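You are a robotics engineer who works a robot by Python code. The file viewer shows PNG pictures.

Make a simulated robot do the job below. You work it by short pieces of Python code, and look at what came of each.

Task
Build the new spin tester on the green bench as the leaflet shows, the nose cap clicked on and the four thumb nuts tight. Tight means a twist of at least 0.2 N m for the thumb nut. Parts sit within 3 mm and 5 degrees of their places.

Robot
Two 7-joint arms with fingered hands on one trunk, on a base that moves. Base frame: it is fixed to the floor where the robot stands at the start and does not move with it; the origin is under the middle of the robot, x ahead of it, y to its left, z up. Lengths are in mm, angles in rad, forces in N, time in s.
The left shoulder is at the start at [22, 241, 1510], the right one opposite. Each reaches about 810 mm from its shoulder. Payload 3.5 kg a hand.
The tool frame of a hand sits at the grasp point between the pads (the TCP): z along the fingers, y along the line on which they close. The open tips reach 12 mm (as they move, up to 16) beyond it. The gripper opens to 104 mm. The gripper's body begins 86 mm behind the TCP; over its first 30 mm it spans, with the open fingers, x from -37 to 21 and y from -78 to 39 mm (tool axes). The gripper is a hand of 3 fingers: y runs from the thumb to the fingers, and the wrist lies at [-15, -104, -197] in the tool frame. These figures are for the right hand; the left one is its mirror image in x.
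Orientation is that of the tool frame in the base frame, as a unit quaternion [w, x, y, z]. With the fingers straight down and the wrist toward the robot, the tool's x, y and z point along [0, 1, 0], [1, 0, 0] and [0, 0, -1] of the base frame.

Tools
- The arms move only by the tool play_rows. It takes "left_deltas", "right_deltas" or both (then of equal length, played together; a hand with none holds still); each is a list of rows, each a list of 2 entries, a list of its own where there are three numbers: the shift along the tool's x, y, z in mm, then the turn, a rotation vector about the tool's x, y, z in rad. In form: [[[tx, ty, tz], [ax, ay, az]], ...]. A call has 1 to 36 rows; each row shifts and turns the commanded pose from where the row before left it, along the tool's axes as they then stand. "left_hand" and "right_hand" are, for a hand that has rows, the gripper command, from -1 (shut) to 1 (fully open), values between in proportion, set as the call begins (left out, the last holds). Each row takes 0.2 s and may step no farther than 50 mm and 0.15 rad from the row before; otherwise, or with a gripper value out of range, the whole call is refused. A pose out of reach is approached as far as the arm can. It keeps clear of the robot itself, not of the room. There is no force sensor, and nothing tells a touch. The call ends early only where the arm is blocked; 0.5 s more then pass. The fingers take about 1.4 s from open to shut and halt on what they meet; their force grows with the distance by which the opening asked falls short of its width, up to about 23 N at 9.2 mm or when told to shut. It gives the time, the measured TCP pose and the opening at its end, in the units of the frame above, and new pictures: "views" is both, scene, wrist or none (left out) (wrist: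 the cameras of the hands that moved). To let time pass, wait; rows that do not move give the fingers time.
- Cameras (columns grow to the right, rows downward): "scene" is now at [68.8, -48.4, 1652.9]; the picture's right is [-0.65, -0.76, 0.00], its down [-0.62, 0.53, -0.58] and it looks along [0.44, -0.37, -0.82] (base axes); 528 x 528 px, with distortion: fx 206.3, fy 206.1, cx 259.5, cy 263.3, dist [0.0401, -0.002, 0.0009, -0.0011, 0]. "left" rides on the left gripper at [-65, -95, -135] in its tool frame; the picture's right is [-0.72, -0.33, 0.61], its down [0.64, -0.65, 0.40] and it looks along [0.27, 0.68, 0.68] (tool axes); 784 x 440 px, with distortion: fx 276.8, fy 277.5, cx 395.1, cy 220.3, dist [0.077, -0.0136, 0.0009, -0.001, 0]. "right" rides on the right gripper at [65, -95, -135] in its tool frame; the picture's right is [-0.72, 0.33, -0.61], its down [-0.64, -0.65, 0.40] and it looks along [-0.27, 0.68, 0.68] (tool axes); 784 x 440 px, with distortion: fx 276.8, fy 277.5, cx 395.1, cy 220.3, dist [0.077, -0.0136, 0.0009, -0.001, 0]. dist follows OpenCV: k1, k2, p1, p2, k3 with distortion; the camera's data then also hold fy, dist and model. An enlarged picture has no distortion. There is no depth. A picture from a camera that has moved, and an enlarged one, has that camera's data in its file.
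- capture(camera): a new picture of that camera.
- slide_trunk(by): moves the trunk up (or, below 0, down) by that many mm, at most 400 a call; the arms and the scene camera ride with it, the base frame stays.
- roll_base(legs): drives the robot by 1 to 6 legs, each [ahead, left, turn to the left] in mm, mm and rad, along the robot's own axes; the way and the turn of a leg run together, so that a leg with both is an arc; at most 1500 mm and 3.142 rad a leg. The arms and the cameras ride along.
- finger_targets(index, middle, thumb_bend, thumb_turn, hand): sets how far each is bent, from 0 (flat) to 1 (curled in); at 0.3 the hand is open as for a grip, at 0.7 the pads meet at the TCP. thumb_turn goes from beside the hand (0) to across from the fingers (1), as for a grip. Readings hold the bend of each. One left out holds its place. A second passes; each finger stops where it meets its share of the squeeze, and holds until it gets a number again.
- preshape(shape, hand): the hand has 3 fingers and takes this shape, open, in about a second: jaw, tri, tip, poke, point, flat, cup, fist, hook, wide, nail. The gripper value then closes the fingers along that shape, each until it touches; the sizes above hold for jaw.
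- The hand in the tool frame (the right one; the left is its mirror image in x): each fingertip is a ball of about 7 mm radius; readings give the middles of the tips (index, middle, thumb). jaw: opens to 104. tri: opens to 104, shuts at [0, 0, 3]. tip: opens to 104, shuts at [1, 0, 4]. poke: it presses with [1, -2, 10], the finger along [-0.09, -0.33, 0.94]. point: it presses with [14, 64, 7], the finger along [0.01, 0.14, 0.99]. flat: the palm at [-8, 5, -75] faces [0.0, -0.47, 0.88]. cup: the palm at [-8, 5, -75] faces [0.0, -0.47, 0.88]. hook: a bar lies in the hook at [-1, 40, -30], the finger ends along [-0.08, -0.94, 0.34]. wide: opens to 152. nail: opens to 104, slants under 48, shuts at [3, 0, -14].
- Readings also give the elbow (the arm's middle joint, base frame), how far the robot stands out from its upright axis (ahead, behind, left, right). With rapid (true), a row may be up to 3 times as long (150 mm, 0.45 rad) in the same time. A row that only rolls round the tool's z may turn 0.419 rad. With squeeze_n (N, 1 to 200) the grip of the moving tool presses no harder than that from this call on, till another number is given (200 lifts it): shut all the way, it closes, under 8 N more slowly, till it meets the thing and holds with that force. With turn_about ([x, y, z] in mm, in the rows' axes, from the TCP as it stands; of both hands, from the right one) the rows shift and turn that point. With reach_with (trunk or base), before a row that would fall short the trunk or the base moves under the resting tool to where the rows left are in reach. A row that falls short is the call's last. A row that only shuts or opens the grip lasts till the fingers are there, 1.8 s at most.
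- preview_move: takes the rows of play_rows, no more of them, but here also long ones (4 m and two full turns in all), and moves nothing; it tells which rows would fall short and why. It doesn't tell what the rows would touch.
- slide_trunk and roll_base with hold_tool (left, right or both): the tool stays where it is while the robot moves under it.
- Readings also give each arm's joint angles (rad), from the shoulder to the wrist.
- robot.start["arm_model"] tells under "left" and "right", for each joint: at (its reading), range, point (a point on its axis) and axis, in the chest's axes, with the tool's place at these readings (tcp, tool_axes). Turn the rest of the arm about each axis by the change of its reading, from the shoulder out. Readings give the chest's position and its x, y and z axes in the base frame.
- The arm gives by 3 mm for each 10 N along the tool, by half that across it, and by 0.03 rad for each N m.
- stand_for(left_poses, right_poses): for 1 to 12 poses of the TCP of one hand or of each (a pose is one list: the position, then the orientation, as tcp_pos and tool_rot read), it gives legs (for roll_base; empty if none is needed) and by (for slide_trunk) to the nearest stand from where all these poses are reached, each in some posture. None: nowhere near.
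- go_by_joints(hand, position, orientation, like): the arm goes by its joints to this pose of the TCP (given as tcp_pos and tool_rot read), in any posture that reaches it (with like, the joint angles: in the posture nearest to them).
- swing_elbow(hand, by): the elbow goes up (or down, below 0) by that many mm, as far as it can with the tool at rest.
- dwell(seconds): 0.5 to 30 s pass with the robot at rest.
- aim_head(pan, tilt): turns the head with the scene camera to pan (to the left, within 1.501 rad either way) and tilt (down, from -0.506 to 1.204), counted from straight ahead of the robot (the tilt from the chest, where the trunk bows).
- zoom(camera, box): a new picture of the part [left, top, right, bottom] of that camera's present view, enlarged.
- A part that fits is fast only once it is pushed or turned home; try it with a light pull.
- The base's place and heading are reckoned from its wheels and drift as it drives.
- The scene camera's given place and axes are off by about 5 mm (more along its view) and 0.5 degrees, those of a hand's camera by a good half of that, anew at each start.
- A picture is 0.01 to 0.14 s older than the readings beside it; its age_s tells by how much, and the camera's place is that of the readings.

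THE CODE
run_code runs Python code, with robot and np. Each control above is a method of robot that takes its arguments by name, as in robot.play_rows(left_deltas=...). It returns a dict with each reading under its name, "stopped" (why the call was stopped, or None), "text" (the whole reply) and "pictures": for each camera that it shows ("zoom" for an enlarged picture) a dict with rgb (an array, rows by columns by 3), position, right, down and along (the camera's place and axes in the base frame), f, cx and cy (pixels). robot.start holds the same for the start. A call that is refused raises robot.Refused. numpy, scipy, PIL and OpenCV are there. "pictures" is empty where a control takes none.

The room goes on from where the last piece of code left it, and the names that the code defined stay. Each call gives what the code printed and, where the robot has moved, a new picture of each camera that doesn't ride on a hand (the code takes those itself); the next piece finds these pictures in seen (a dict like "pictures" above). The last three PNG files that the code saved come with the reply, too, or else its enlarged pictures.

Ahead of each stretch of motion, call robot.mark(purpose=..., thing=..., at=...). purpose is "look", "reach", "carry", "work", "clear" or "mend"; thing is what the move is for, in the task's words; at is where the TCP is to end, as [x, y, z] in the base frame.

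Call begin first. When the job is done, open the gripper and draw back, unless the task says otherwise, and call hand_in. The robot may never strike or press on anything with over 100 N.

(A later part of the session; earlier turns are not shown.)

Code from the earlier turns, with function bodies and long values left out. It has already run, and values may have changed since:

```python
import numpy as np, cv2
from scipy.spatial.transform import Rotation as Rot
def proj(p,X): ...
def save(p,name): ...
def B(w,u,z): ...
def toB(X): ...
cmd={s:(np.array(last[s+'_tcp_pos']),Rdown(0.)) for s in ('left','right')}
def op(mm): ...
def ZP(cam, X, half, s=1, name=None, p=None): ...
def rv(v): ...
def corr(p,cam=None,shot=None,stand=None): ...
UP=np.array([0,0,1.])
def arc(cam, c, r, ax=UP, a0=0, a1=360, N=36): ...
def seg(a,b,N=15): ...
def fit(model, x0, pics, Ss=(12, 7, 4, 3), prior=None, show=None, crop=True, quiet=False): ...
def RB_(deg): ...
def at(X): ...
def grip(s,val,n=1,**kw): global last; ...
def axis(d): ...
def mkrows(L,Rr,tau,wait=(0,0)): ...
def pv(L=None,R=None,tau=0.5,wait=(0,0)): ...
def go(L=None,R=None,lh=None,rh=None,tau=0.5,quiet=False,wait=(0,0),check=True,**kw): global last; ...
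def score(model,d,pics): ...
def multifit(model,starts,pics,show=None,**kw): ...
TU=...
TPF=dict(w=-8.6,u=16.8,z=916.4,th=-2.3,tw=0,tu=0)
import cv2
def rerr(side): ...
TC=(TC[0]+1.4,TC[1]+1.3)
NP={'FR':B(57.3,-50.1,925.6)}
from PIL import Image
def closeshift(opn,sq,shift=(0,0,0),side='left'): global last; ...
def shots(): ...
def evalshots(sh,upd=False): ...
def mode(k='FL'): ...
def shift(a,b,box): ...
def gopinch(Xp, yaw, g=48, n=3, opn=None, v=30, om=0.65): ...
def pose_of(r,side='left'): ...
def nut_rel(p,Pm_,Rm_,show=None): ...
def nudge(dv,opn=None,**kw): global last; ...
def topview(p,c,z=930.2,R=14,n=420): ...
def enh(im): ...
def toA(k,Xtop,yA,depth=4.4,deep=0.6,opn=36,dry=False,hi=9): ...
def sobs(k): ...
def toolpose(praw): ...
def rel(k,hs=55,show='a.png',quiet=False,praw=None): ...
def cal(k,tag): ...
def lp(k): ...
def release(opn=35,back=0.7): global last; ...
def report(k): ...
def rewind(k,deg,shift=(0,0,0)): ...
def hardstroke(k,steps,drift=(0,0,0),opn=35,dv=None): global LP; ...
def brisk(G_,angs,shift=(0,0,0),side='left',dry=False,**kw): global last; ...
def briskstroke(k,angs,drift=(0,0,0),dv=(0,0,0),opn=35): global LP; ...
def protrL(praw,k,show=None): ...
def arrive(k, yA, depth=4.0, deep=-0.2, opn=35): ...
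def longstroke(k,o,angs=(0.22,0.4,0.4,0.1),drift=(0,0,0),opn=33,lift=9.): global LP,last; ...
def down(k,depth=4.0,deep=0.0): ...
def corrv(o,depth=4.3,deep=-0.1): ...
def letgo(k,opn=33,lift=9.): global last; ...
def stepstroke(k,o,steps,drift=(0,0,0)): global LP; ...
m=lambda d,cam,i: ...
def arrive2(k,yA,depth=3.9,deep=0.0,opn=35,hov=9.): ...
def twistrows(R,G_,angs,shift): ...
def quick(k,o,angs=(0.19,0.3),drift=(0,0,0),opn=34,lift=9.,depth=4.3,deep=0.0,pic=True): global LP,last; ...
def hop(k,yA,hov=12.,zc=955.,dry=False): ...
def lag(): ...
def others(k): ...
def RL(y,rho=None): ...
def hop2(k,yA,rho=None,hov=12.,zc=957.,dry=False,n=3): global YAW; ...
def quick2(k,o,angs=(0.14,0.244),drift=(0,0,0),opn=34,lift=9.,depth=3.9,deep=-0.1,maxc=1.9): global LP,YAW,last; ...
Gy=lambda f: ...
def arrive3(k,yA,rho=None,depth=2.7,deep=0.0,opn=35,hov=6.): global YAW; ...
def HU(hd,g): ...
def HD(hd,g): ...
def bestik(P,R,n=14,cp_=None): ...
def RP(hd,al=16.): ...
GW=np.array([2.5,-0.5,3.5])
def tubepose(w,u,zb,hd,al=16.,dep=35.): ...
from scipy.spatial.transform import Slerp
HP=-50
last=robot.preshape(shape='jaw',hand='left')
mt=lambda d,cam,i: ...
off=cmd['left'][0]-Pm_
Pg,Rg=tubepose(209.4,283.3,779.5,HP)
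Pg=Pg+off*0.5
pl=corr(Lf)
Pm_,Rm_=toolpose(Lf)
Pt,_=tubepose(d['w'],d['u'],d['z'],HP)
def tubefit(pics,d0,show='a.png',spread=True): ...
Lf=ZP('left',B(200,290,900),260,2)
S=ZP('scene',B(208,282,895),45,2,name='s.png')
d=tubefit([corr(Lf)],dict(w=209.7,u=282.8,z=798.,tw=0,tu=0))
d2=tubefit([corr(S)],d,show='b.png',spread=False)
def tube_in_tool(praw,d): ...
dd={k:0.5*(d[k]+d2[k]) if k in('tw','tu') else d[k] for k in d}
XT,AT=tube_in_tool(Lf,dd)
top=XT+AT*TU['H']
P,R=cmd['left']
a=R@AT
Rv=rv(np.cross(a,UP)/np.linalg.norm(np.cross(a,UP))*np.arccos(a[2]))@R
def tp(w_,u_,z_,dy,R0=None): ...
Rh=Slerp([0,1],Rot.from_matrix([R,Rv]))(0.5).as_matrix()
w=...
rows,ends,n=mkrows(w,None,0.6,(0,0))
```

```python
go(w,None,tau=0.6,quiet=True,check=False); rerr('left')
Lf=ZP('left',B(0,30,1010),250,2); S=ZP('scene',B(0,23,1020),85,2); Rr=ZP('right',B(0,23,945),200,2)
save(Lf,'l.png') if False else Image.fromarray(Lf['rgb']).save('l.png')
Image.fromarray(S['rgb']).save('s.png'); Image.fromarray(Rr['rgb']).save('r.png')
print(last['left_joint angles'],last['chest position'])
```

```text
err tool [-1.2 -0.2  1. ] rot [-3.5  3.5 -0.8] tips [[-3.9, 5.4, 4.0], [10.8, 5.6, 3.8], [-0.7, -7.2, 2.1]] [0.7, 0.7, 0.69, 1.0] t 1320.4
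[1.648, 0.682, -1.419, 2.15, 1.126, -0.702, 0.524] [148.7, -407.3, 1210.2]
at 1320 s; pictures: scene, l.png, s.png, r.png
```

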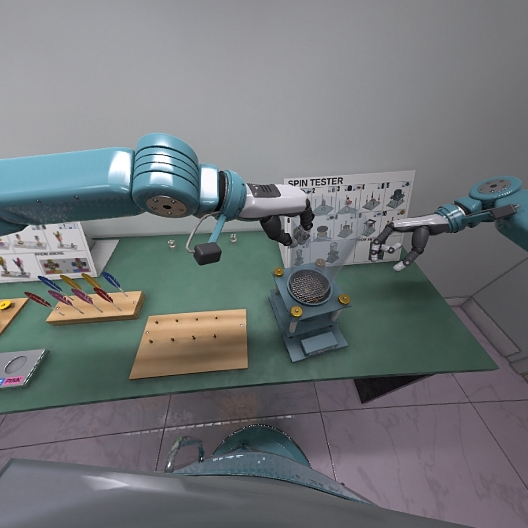

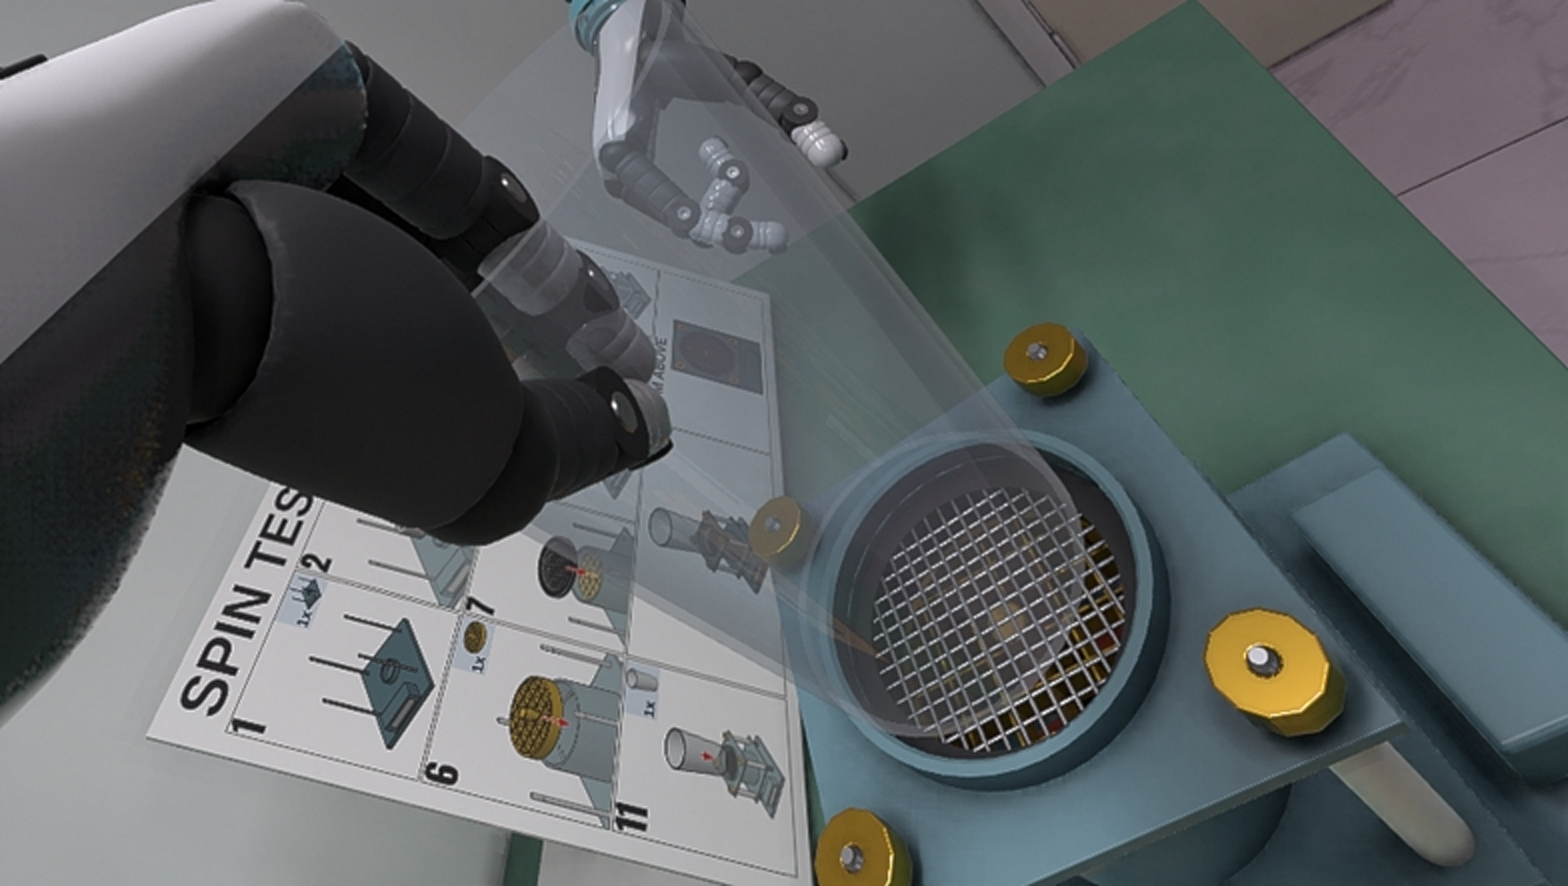

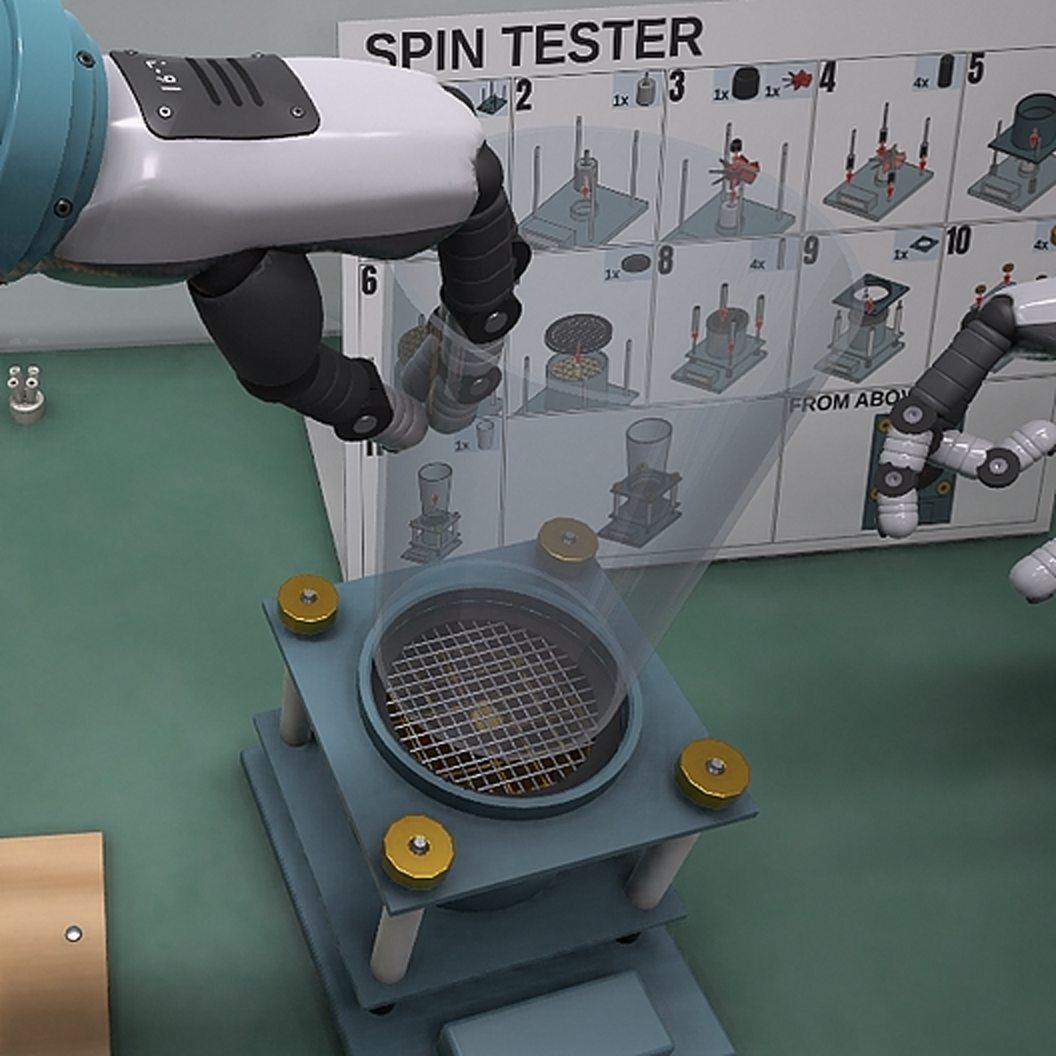

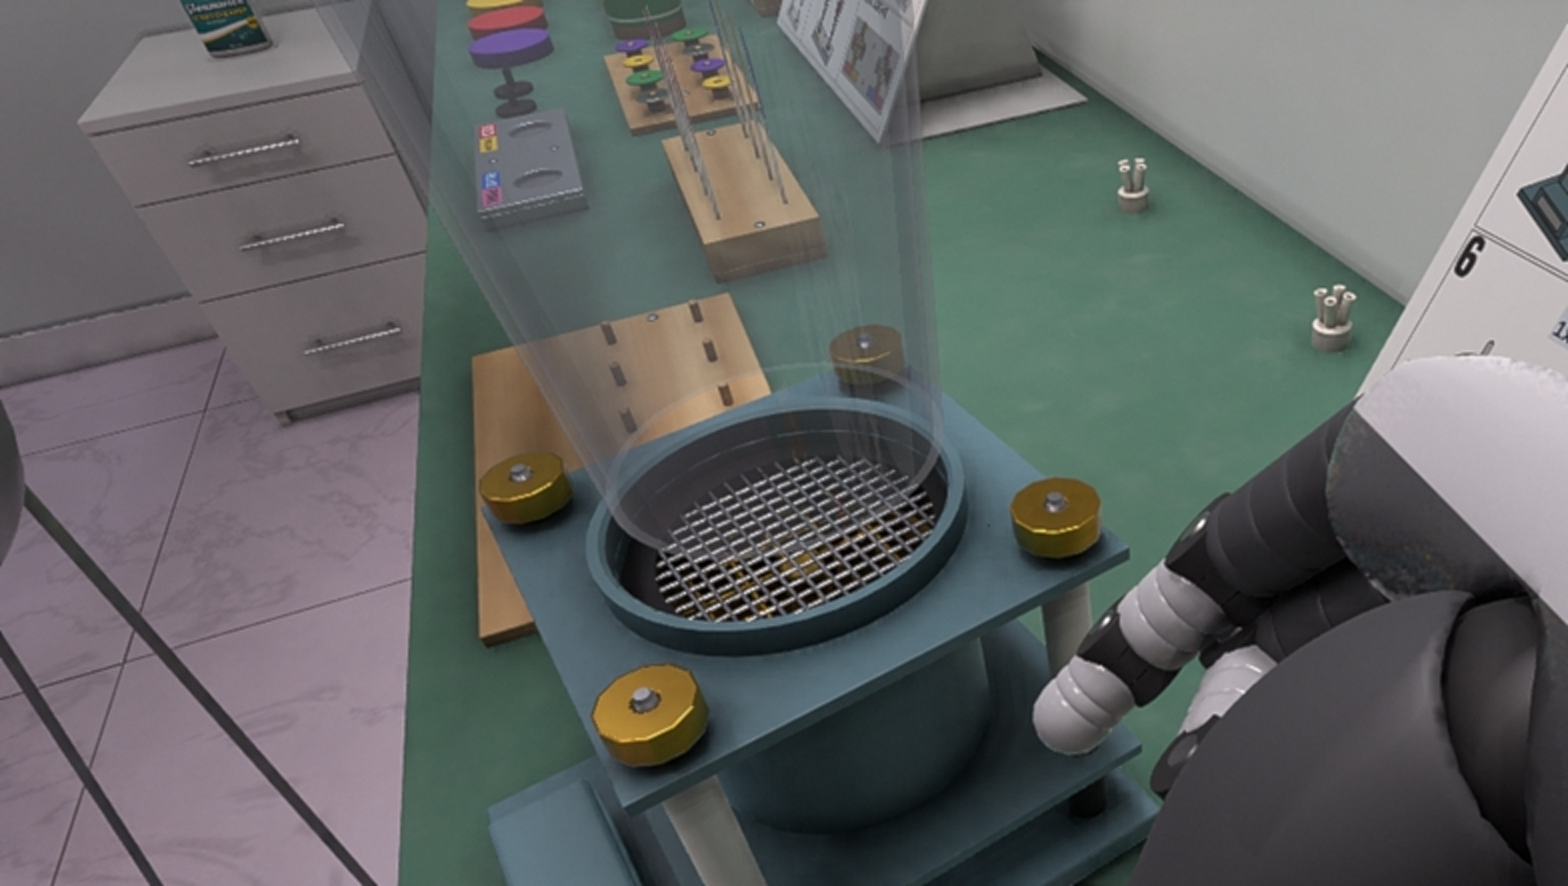

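```python
def m_col(d,cam,i):
    c=B(d['w'],d['u'],d['z']); return [arc(cam,c,55.9,UP,0,355,70),arc(cam,c,51.1,UP,0,355,70)]
C0=dict(w=0.6,u=23.5,z=926.6)
def regcol(praw,show=None):
    p=corr(praw); st=[dict(w=0.6+a,u=23.5+b,z=926.6+c) for a,b,c in ((0,0,0),(2,0,0),(-2,0,0),(0,2,0),(0,-2,0),(0,0,2),(0,0,-2))]
    res=[]
    for s0 in st:
        d=fit(m_col,s0,[p],Ss=(10,6,4,3),quiet=True); res.append((score(m_col,d,[p]),d))
    s_,d=max(res,key=lambda x:x[0])
    if show: fit(m_col,d,[p],Ss=(3,),quiet=True,show=show)
    print(p['cam'],'collar %.2f'%s_,{k:round(float(v),1) for k,v in d.items()})
    q=dict(p); q['position']=np.array(p['position'])+B(**{'w':C0['w'],'u':C0['u'],'z':C0['z']}) -B(d['w'],d['u'],d['z']) if False else np.array(p['position'])+B(C0['w'],C0['u'],C0['z'])-B(d['w'],d['u'],d['z'])
    return q,d
def m_tube2(d,cam,i):
    d=dict(TU,r0=48.4,r1=65.0,H=189.3,**{k:v for k,v in d.items()}) if 'r0' not in d else dict(TU,**d)
    c=B(d['w'],d['u'],d['z']); ax=axis(d); t=c+ax*d['H']; out=[arc(cam,c,d['r0'],ax,0,355,60),arc(cam,c,d['r0']-2.2,ax,0,355,40),arc(cam,t,d['r1'],ax,0,355,50)]
    k=(d['r1']-d['r0'])/d['H']; v=np.array(cam)-c; hz=v@ax; v=v-ax*hz; D=np.linalg.norm(v); e1=v/D; e2=np.cross(ax,e1); cs=np.clip((d['r0']+k*hz)/D,-1,1)
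    for sg in (1,-1):
        e=e1*cs+e2*sg*np.sqrt(1-cs*cs); out.append(seg(c+ax*6+e*(d['r0']+6*k),t-ax*4+e*(d['r1']-4*k),45))
    return out
def tubeat(Lf,S,Rr,d0,show='a.png'):
    qs=[regcol(p)[0] for p in (Lf,S,Rr)]
    st=[dict(d0,w=d0['w']+a,u=d0['u']+b,z=d0['z']+c) for a,b,c in ((0,0,0),(2,0,0),(-2,0,0),(0,2,0),(0,-2,0),(0,0,2),(0,0,-2),(0,0,-4))]
    d=multifit(m_tube2,st,qs,Ss=(14,9,6,4,3),prior=dict(tw=200,tu=200),show=show)
    for q in qs: print(' ',q['cam'],{k:round(float(v),1) for k,v in fit(m_tube2,d,[q],Ss=(5,3),prior=dict(tw=200,tu=200),quiet=True).items()})
    return d
dT_=tubeat(Lf,S,Rr,dict(w=0.6,u=23.5,z=941.,tw=0,tu=0))
```

```text
left collar 0.67 {'w': 1.6, 'u': 20.2, 'z': 923.5}
scene collar 0.79 {'w': 0.7, 'u': 23.0, 'z': 924.6}
right collar 0.70 {'w': -0.8, 'u': 24.9, 'z': 924.0}
0.405 {'w': 2.4, 'u': 24.4, 'z': 943.4, 'tw': 7.0, 'tu': -4.8}
0.394 {'w': 3.6, 'u': 25.3, 'z': 942.2, 'tw': 8.4, 'tu': -14.7}
0.383 {'w': 2.6, 'u': 26.9, 'z': 942.3, 'tw': -6.4, 'tu': 2.4}
  left {'w': 2.5, 'u': 24.2, 'z': 943.4, 'tw': 6.4, 'tu': -2.5}
  scene {'w': 3.1, 'u': 24.1, 'z': 942.8, 'tw': 10.0, 'tu': -5.8}
  right {'w': 2.7, 'u': 25.5, 'z': 942.6, 'tw': 0.7, 'tu': -7.4}
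at 1320 s; pictures: a.png
```

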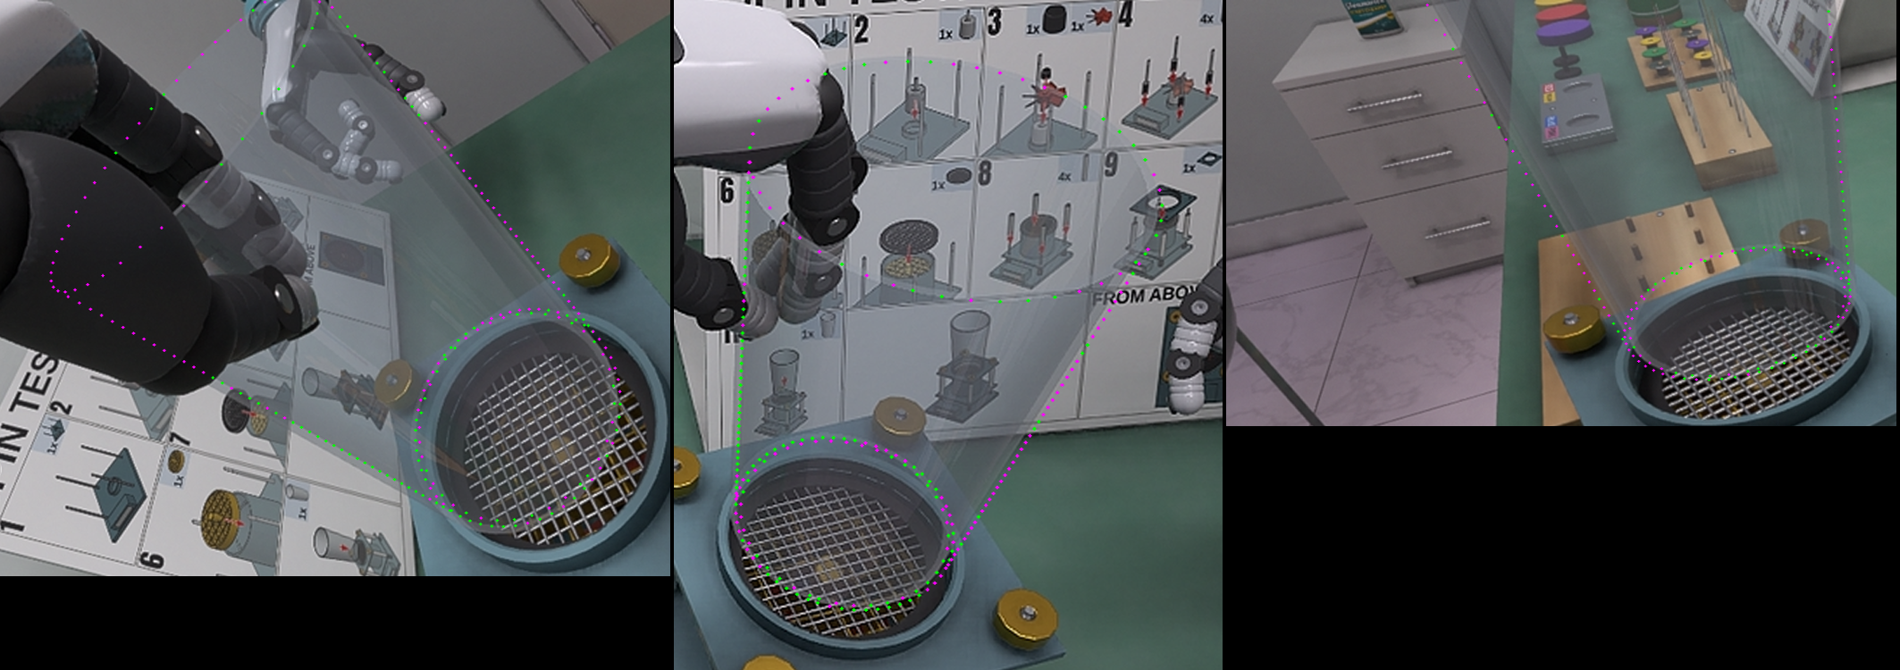

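```python
L2=ZP('left',B(0.6,23.5,935),75,2); S2=ZP('scene',B(0.6,23.5,935),32,2); R2_=ZP('right',B(0.6,23.5,935),85,2)
print(TPF)
def drawon(p,curves,name,cols=None):
    im=p['rgb'].copy()
    for j,c in enumerate(curves):
        for a in proj(p,c):
            if np.abs(a).max()<5000: cv2.circle(im,tuple(np.round(a*16).astype(int)),22,(cols[j] if cols else (255,0,255)),-1,cv2.LINE_AA,4)
    Image.fromarray(im).save(name)
Q=[regcol(p)[0] for p in (L2,S2,R2_)]
for q,nm in zip(Q,('l.png','s.png','r.png')):
    cs=m_tube2(dT_,q['position'],0); drawon(q,[cs[0],cs[3],cs[4]]+m_col(C0,q['position'],0),nm,[(255,0,255)]*3+[(0,255,0)]*2)
print(last['clock'])
```

```text
{'w': np.float64(-0.09916359969212518), 'u': np.float64(23.414583175539207), 'z': 916.4, 'th': np.float64(11.419723832609664), 'tw': 0, 'tu': 0}
left collar 0.39 {'w': 1.5, 'u': 20.7, 'z': 923.5}
scene collar 0.62 {'w': 0.1, 'u': 23.0, 'z': 926.3}
right collar 0.51 {'w': -0.7, 'u': 22.9, 'z': 926.5}
1320.4
at 1320 s; pictures: l.png, s.png, r.png
```

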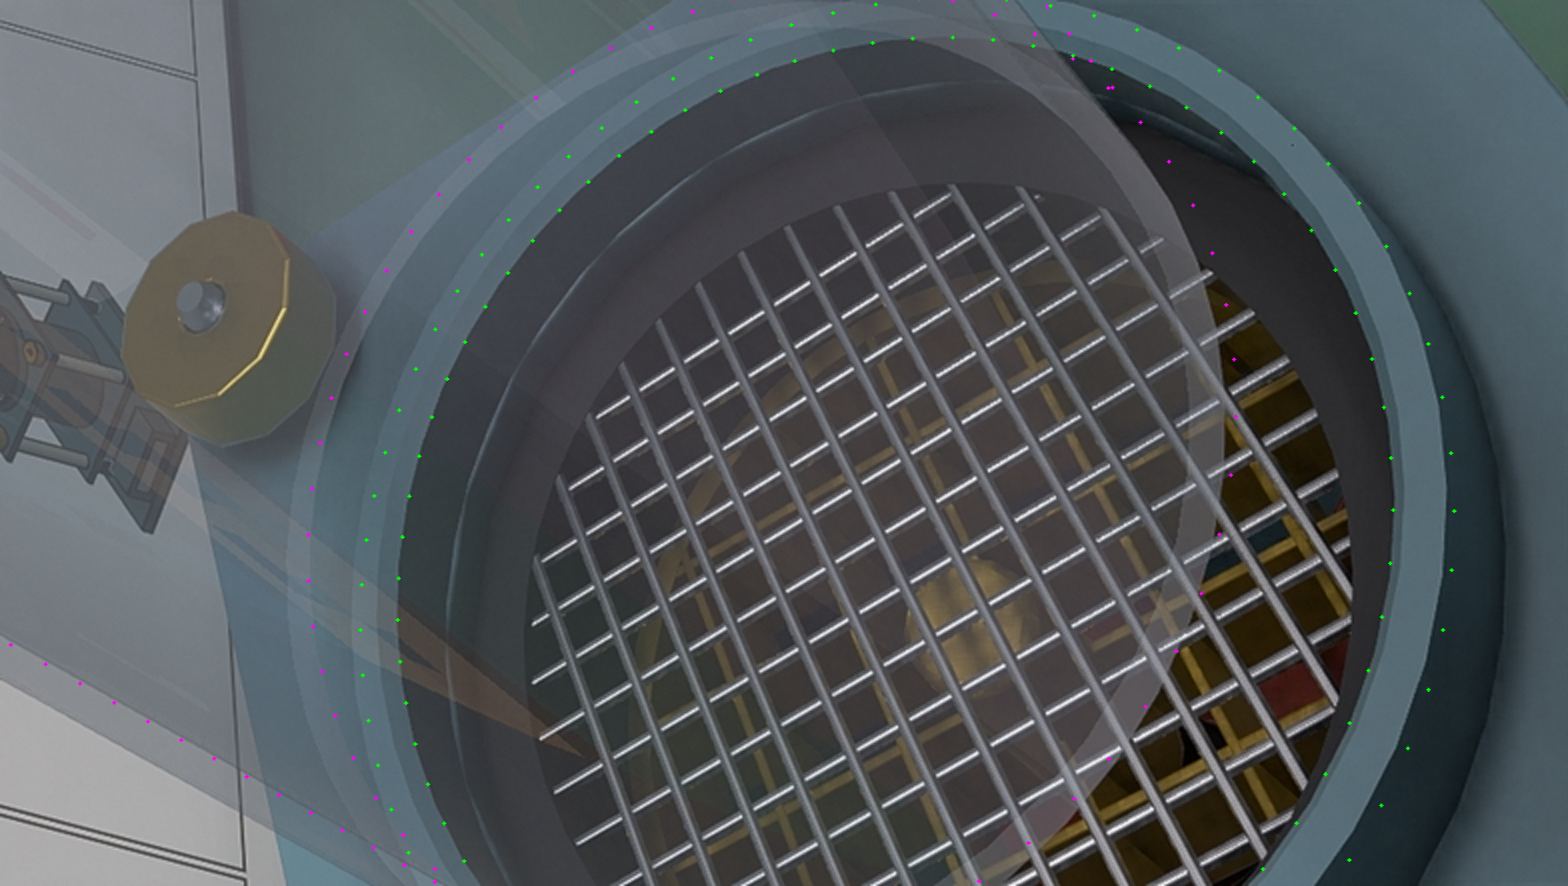

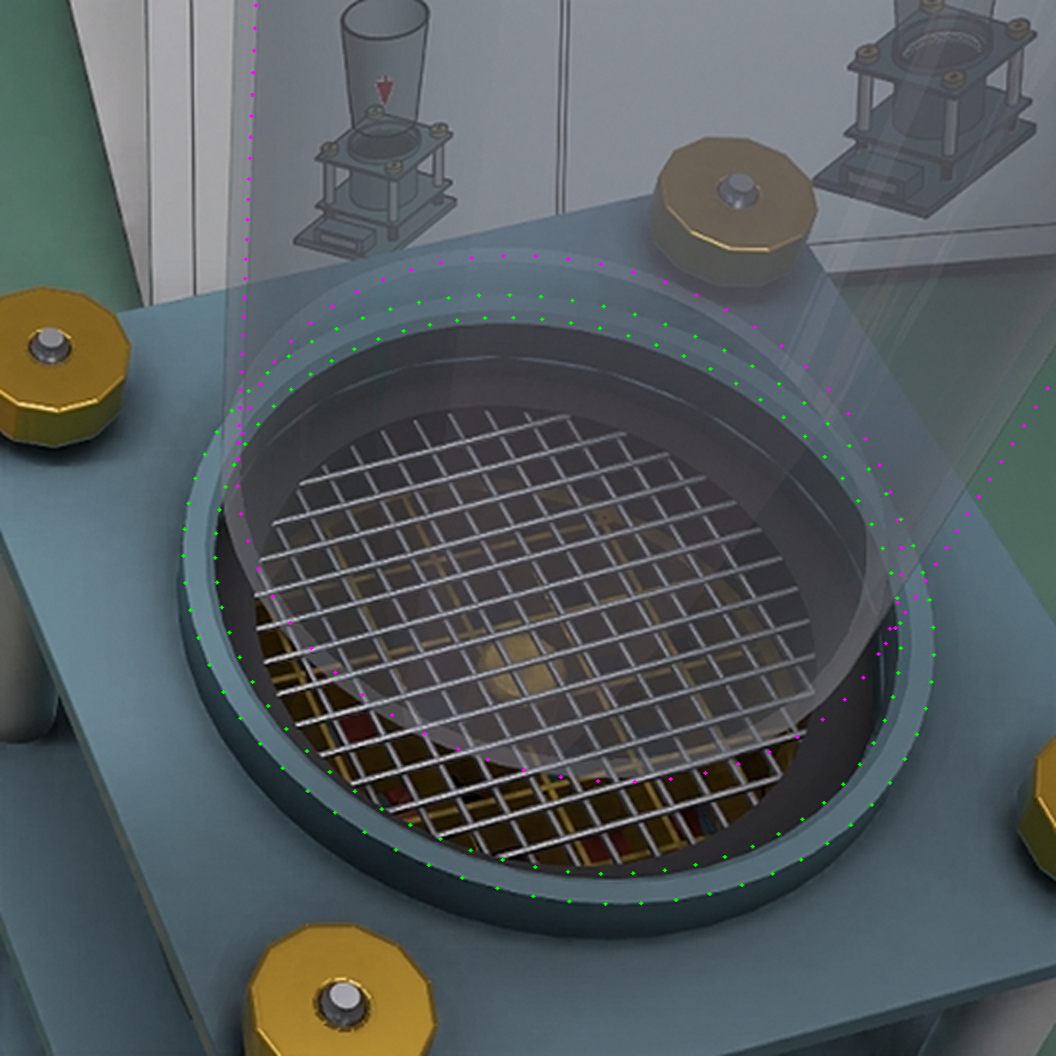

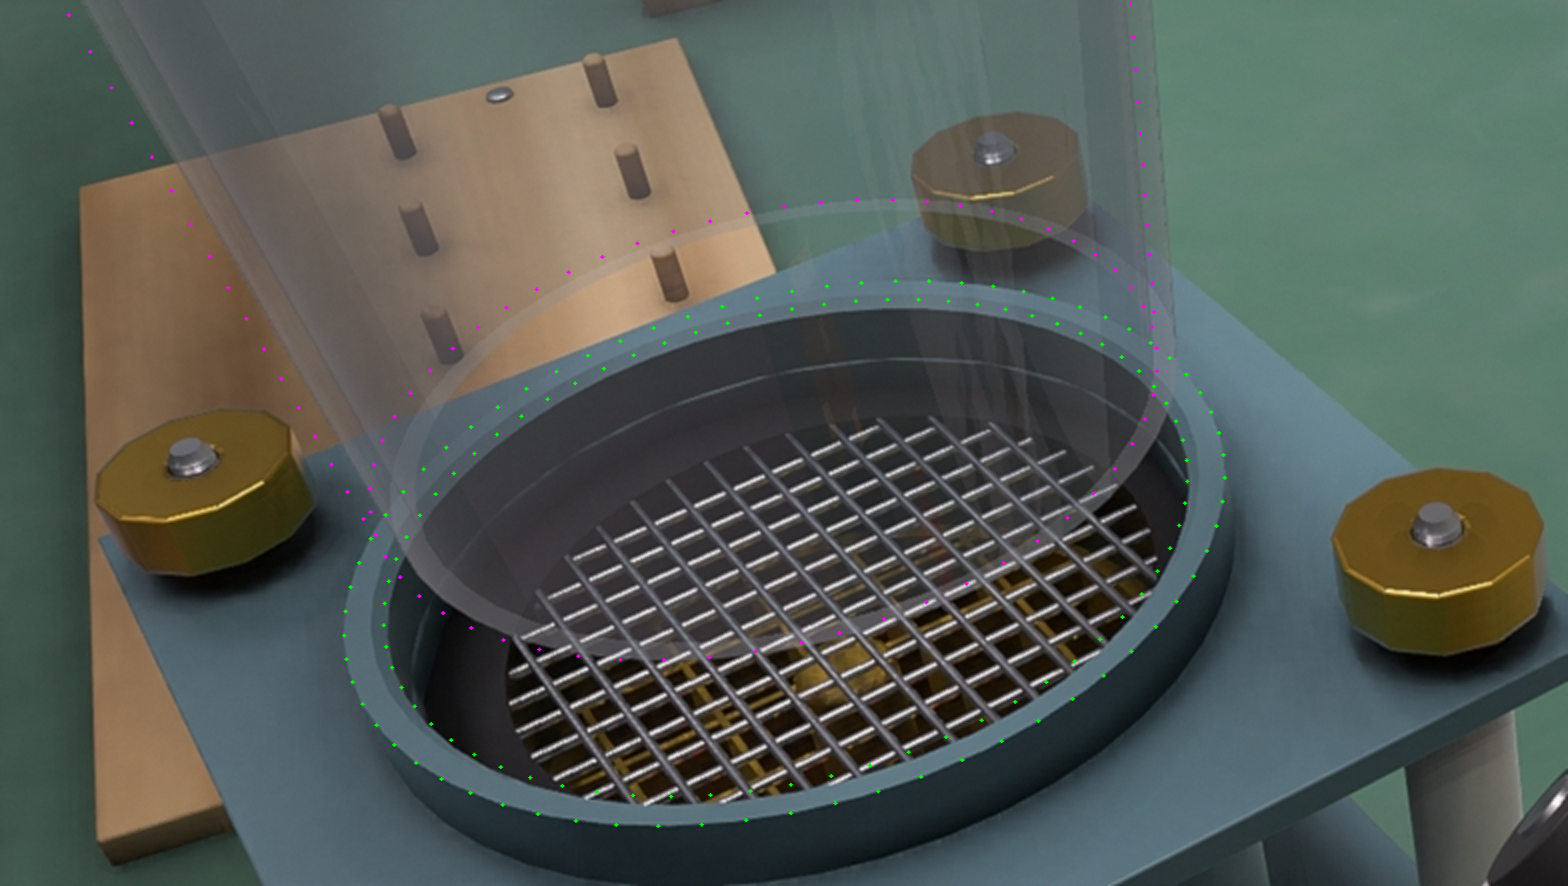

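```python
def m_col2(d,cam,i):
    c=B(d['w'],d['u'],d['z']); return [arc(cam,c,55.9,UP,0,355,90),arc(cam,c-[0,0,10.2],55.9,UP,-60,60,20),arc(cam,c,51.3,UP,-70,70,24),arc(cam,c-[0,0,1.2],50.1,UP,110,250,24)]
def regcol2(praw):
    p=corr(praw); res=[]
    for a,b,c in ((0,0,0),(2,0,0),(-2,0,0),(0,2,0),(0,-2,0),(0,0,1.5),(0,0,-1.5),(1,-2,-1)):
        d=fit(m_col2,dict(w=0.6+a,u=23.5+b,z=926.6+c),[p],Ss=(16,10,6,4,3),quiet=True); res.append((score(m_col2,d,[p]),d))
    s_,d=max(res,key=lambda x:x[0]); print(p['cam'],'collar %.2f'%s_,{k:round(float(v),1) for k,v in d.items()})
    q=dict(p); q['position']=np.array(p['position'])+B(C0['w'],C0['u'],C0['z'])-B(d['w'],d['u'],d['z']); return q
def m_foot(d,cam,i):
    c=B(d['w'],d['u'],d['z']); ax=axis(d); r0=d.get('r0',48.4); k=(65.0-48.4)/189.3; out=[arc(cam,c,r0,ax,0,355,80),arc(cam,c,r0-2.2,ax,0,355,60)]
    v=np.array(cam)-c; hz=v@ax; v=v-ax*hz; D=np.linalg.norm(v); e1=v/D; e2=np.cross(ax,e1); cs=np.clip((r0+k*hz)/D,-1,1)
    for sg in (1,-1):
        e=e1*cs+e2*sg*np.sqrt(1-cs*cs); out.append(seg(c+ax*6+e*(r0+6*k),c+ax*80+e*(r0+80*k),50))
    return out
def footat(pics,d0,sp=2.):
    Q=[regcol2(p) for p in pics]
    st=[dict(d0,w=d0['w']+a*sp,u=d0['u']+b*sp,z=d0['z']+c*sp) for a,b,c in ((0,0,0),(1,0,0),(-1,0,0),(0,1,0),(0,-1,0),(0,0,1),(0,0,-1))]
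    d=multifit(m_foot,st,Q,Ss=(14,9,6,4,3),prior=dict(tw=100,tu=100))
    for q,nm in zip(Q,('l.png','s.png','r.png')):
        print(' ',q['cam'],{k:round(float(v),1) for k,v in fit(m_foot,d,[q],Ss=(8,5,3),prior=dict(tw=100,tu=100),quiet=True).items()})
        cs=m_foot(d,q['position'],0); drawon(q,[cs[0],cs[2],cs[3]]+m_col2(C0,q['position'],0),nm,[(255,0,255)]*3+[(0,255,0)]*4)
    return d
dF=footat((L2,S2,R2_),dict(w=5.0,u=25.8,z=942.5,tw=0,tu=0))
```

```text
left collar 0.42 {'w': 1.4, 'u': 20.8, 'z': 925.1}
scene collar 0.71 {'w': 0.2, 'u': 23.0, 'z': 926.3}
right collar 0.64 {'w': -0.7, 'u': 22.9, 'z': 926.6}
0.4 {'w': 4.8, 'u': 26.2, 'z': 941.8, 'tw': -8.8, 'tu': 3.4}
0.399 {'w': 4.8, 'u': 26.2, 'z': 941.8, 'tw': -9.0, 'tu': 3.5}
0.39 {'w': 5.4, 'u': 25.7, 'z': 940.6, 'tw': -16.3, 'tu': 7.4}
  left {'w': 4.6, 'u': 26.4, 'z': 942.1, 'tw': -7.5, 'tu': 3.3}
  scene {'w': 2.1, 'u': 27.3, 'z': 945.6, 'tw': 0.9, 'tu': -1.1}
  right {'w': 4.7, 'u': 24.0, 'z': 943.1, 'tw': 3.3, 'tu': 2.5}
at 1320 s; pictures: l.png, s.png, r.png
```

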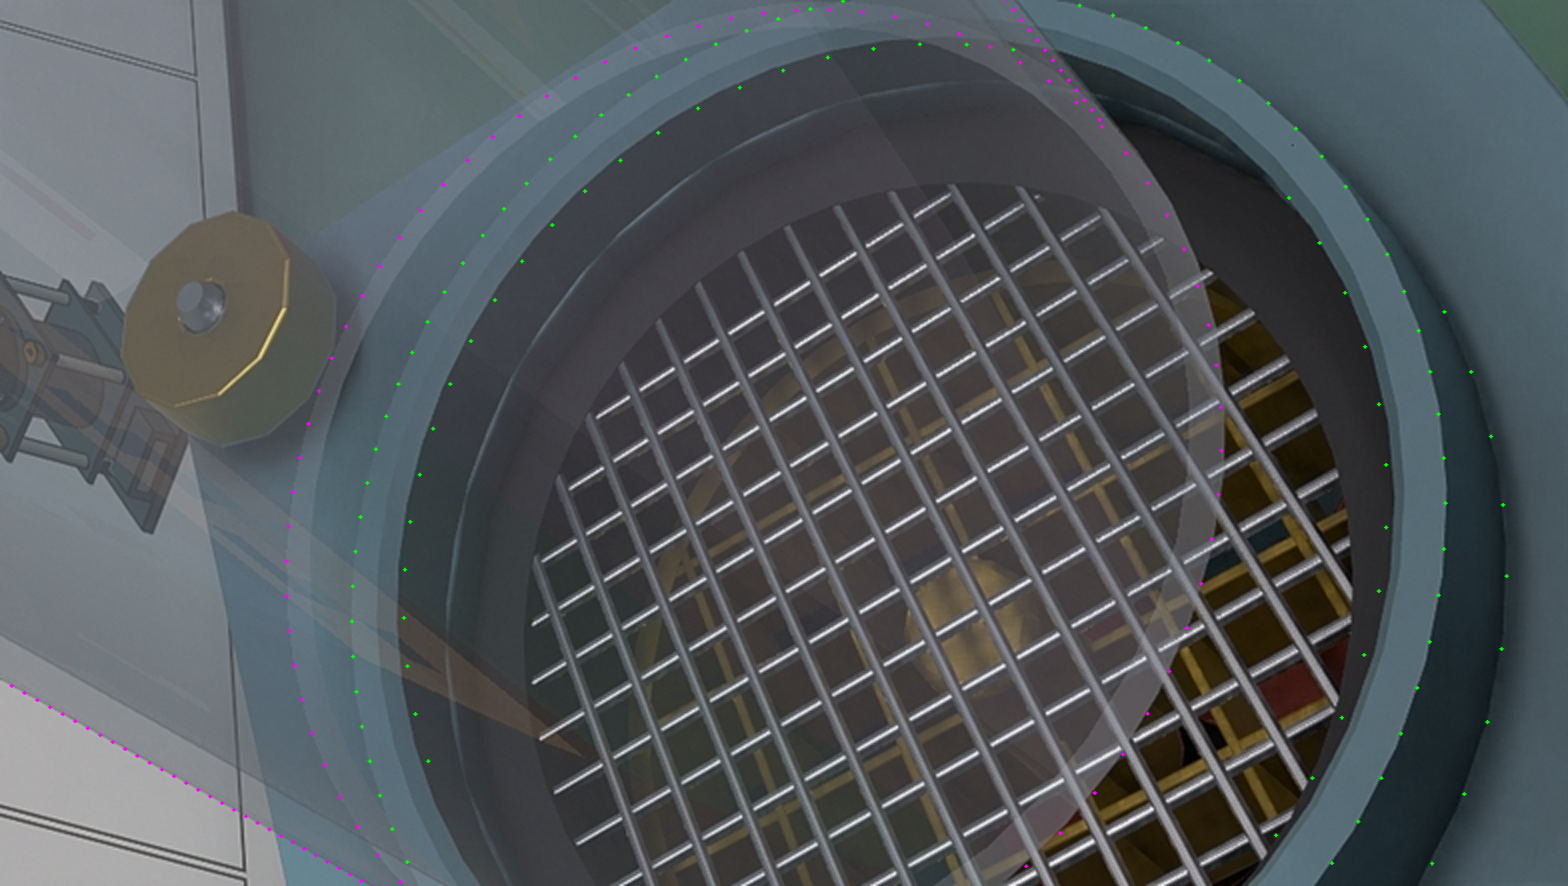

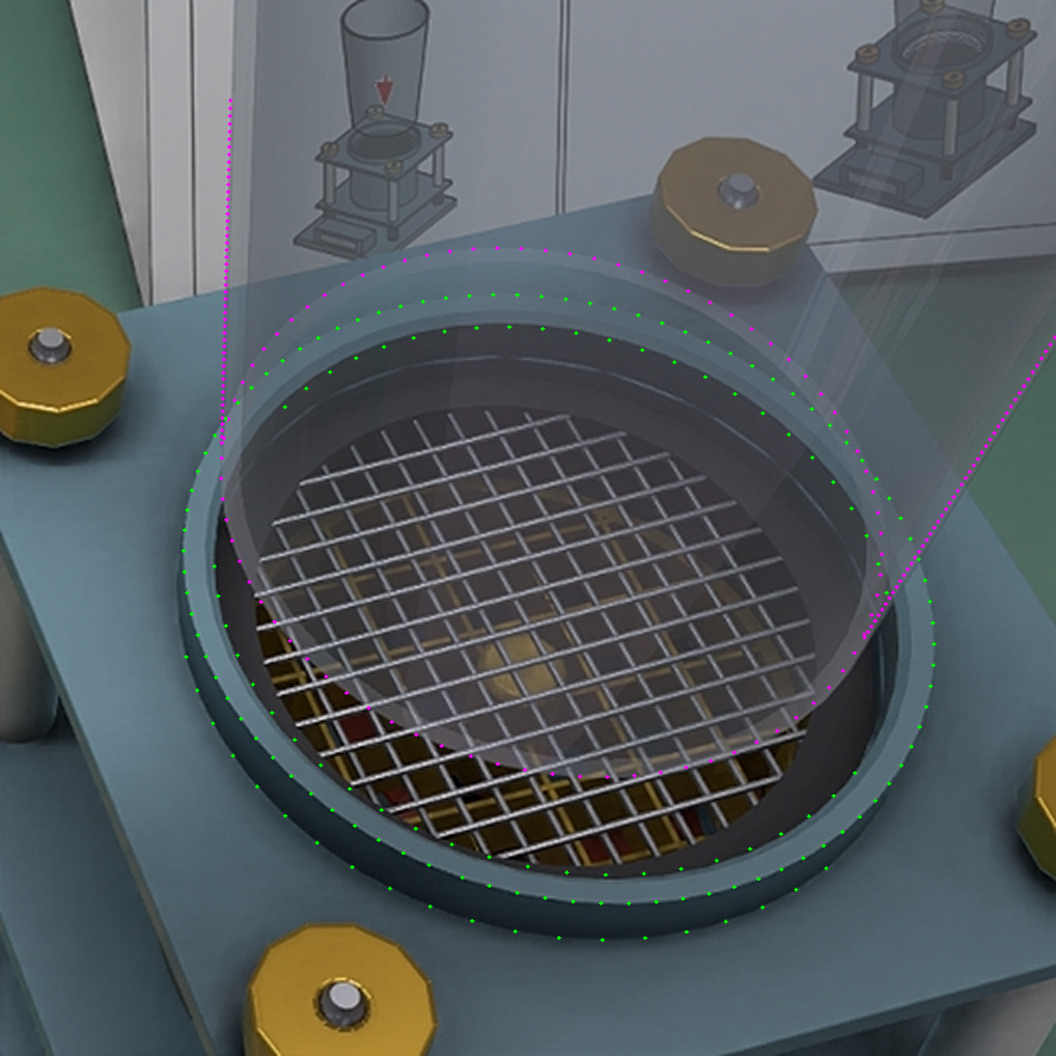

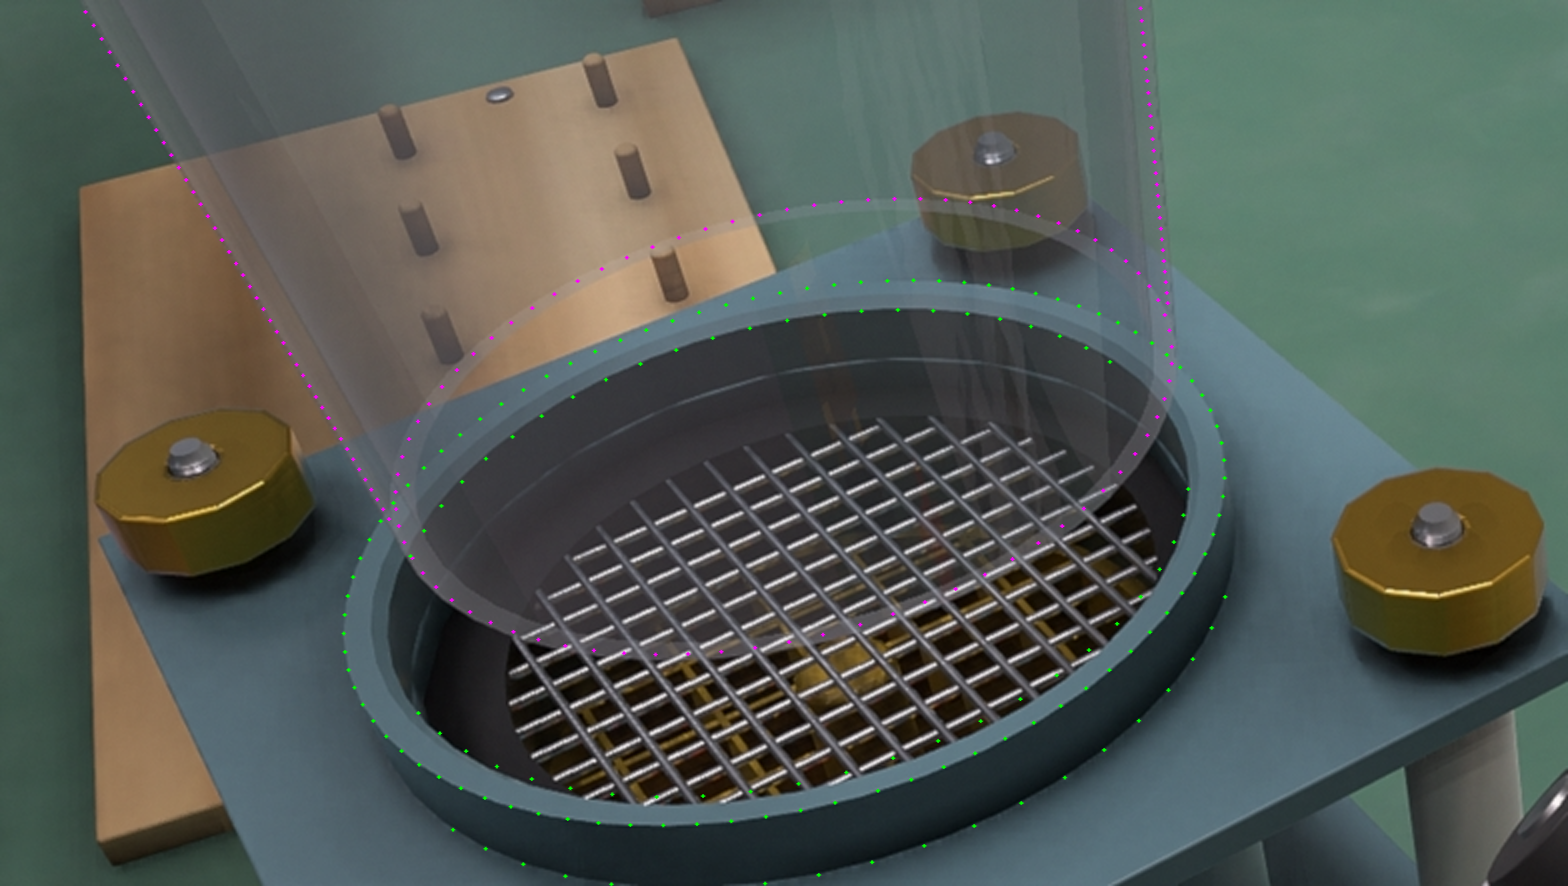

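```python
P,R=cmd['left']; dv=B(0.6,23.5,930.3)-B(4.9,26.0,941.9)
go([(P+dv,R,22)],None,tau=0.3,quiet=True,check=False); rerr('left')
L2=ZP('left',B(0.6,23.5,930),90,2); S2=ZP('scene',B(0.6,23.5,935),32,2); R2_=ZP('right',B(0.6,23.5,935),85,2)
dF=footat((L2,S2,R2_),dict(w=0.6,u=23.5,z=930.3,tw=-4,tu=2,r0=48.6),sp=1.3)
```

```text
err tool [-0.8  0.   0.1] rot [-3.5  3.5 -0.8] tips [[-3.9, 5.4, 4.0], [12.9, 5.6, 3.5], [-0.7, -7.2, 2.1]] [0.7, 0.7, 0.69, 1.0] t 1321.8
left collar 0.47 {'w': 0.8, 'u': 20.9, 'z': 926.4}
scene collar 0.67 {'w': 0.2, 'u': 23.0, 'z': 926.2}
right collar 0.61 {'w': -0.8, 'u': 22.9, 'z': 926.6}
0.375 {'w': 2.1, 'u': 22.9, 'z': 929.9, 'tw': 12.4, 'tu': -11.7, 'r0': 48.6}
0.368 {'w': 1.0, 'u': 25.2, 'z': 930.2, 'tw': -3.7, 'tu': 16.3, 'r0': 48.7}
0.356 {'w': 0.8, 'u': 24.1, 'z': 931.1, 'tw': -7.2, 'tu': -10.0, 'r0': 48.5}
  left {'w': 1.8, 'u': 23.3, 'z': 930.3, 'tw': 7.4, 'tu': -20.6, 'r0': 48.5}
  scene {'w': -12.7, 'u': 30.3, 'z': 951.1, 'tw': 11.7, 'tu': -11.2, 'r0': 46.2}
  right {'w': 3.0, 'u': 35.6, 'z': 921.3, 'tw': 7.2, 'tu': -9.7, 'r0': 50.8}
at 1322 s; pictures: scene, l.png, s.png, r.png
```

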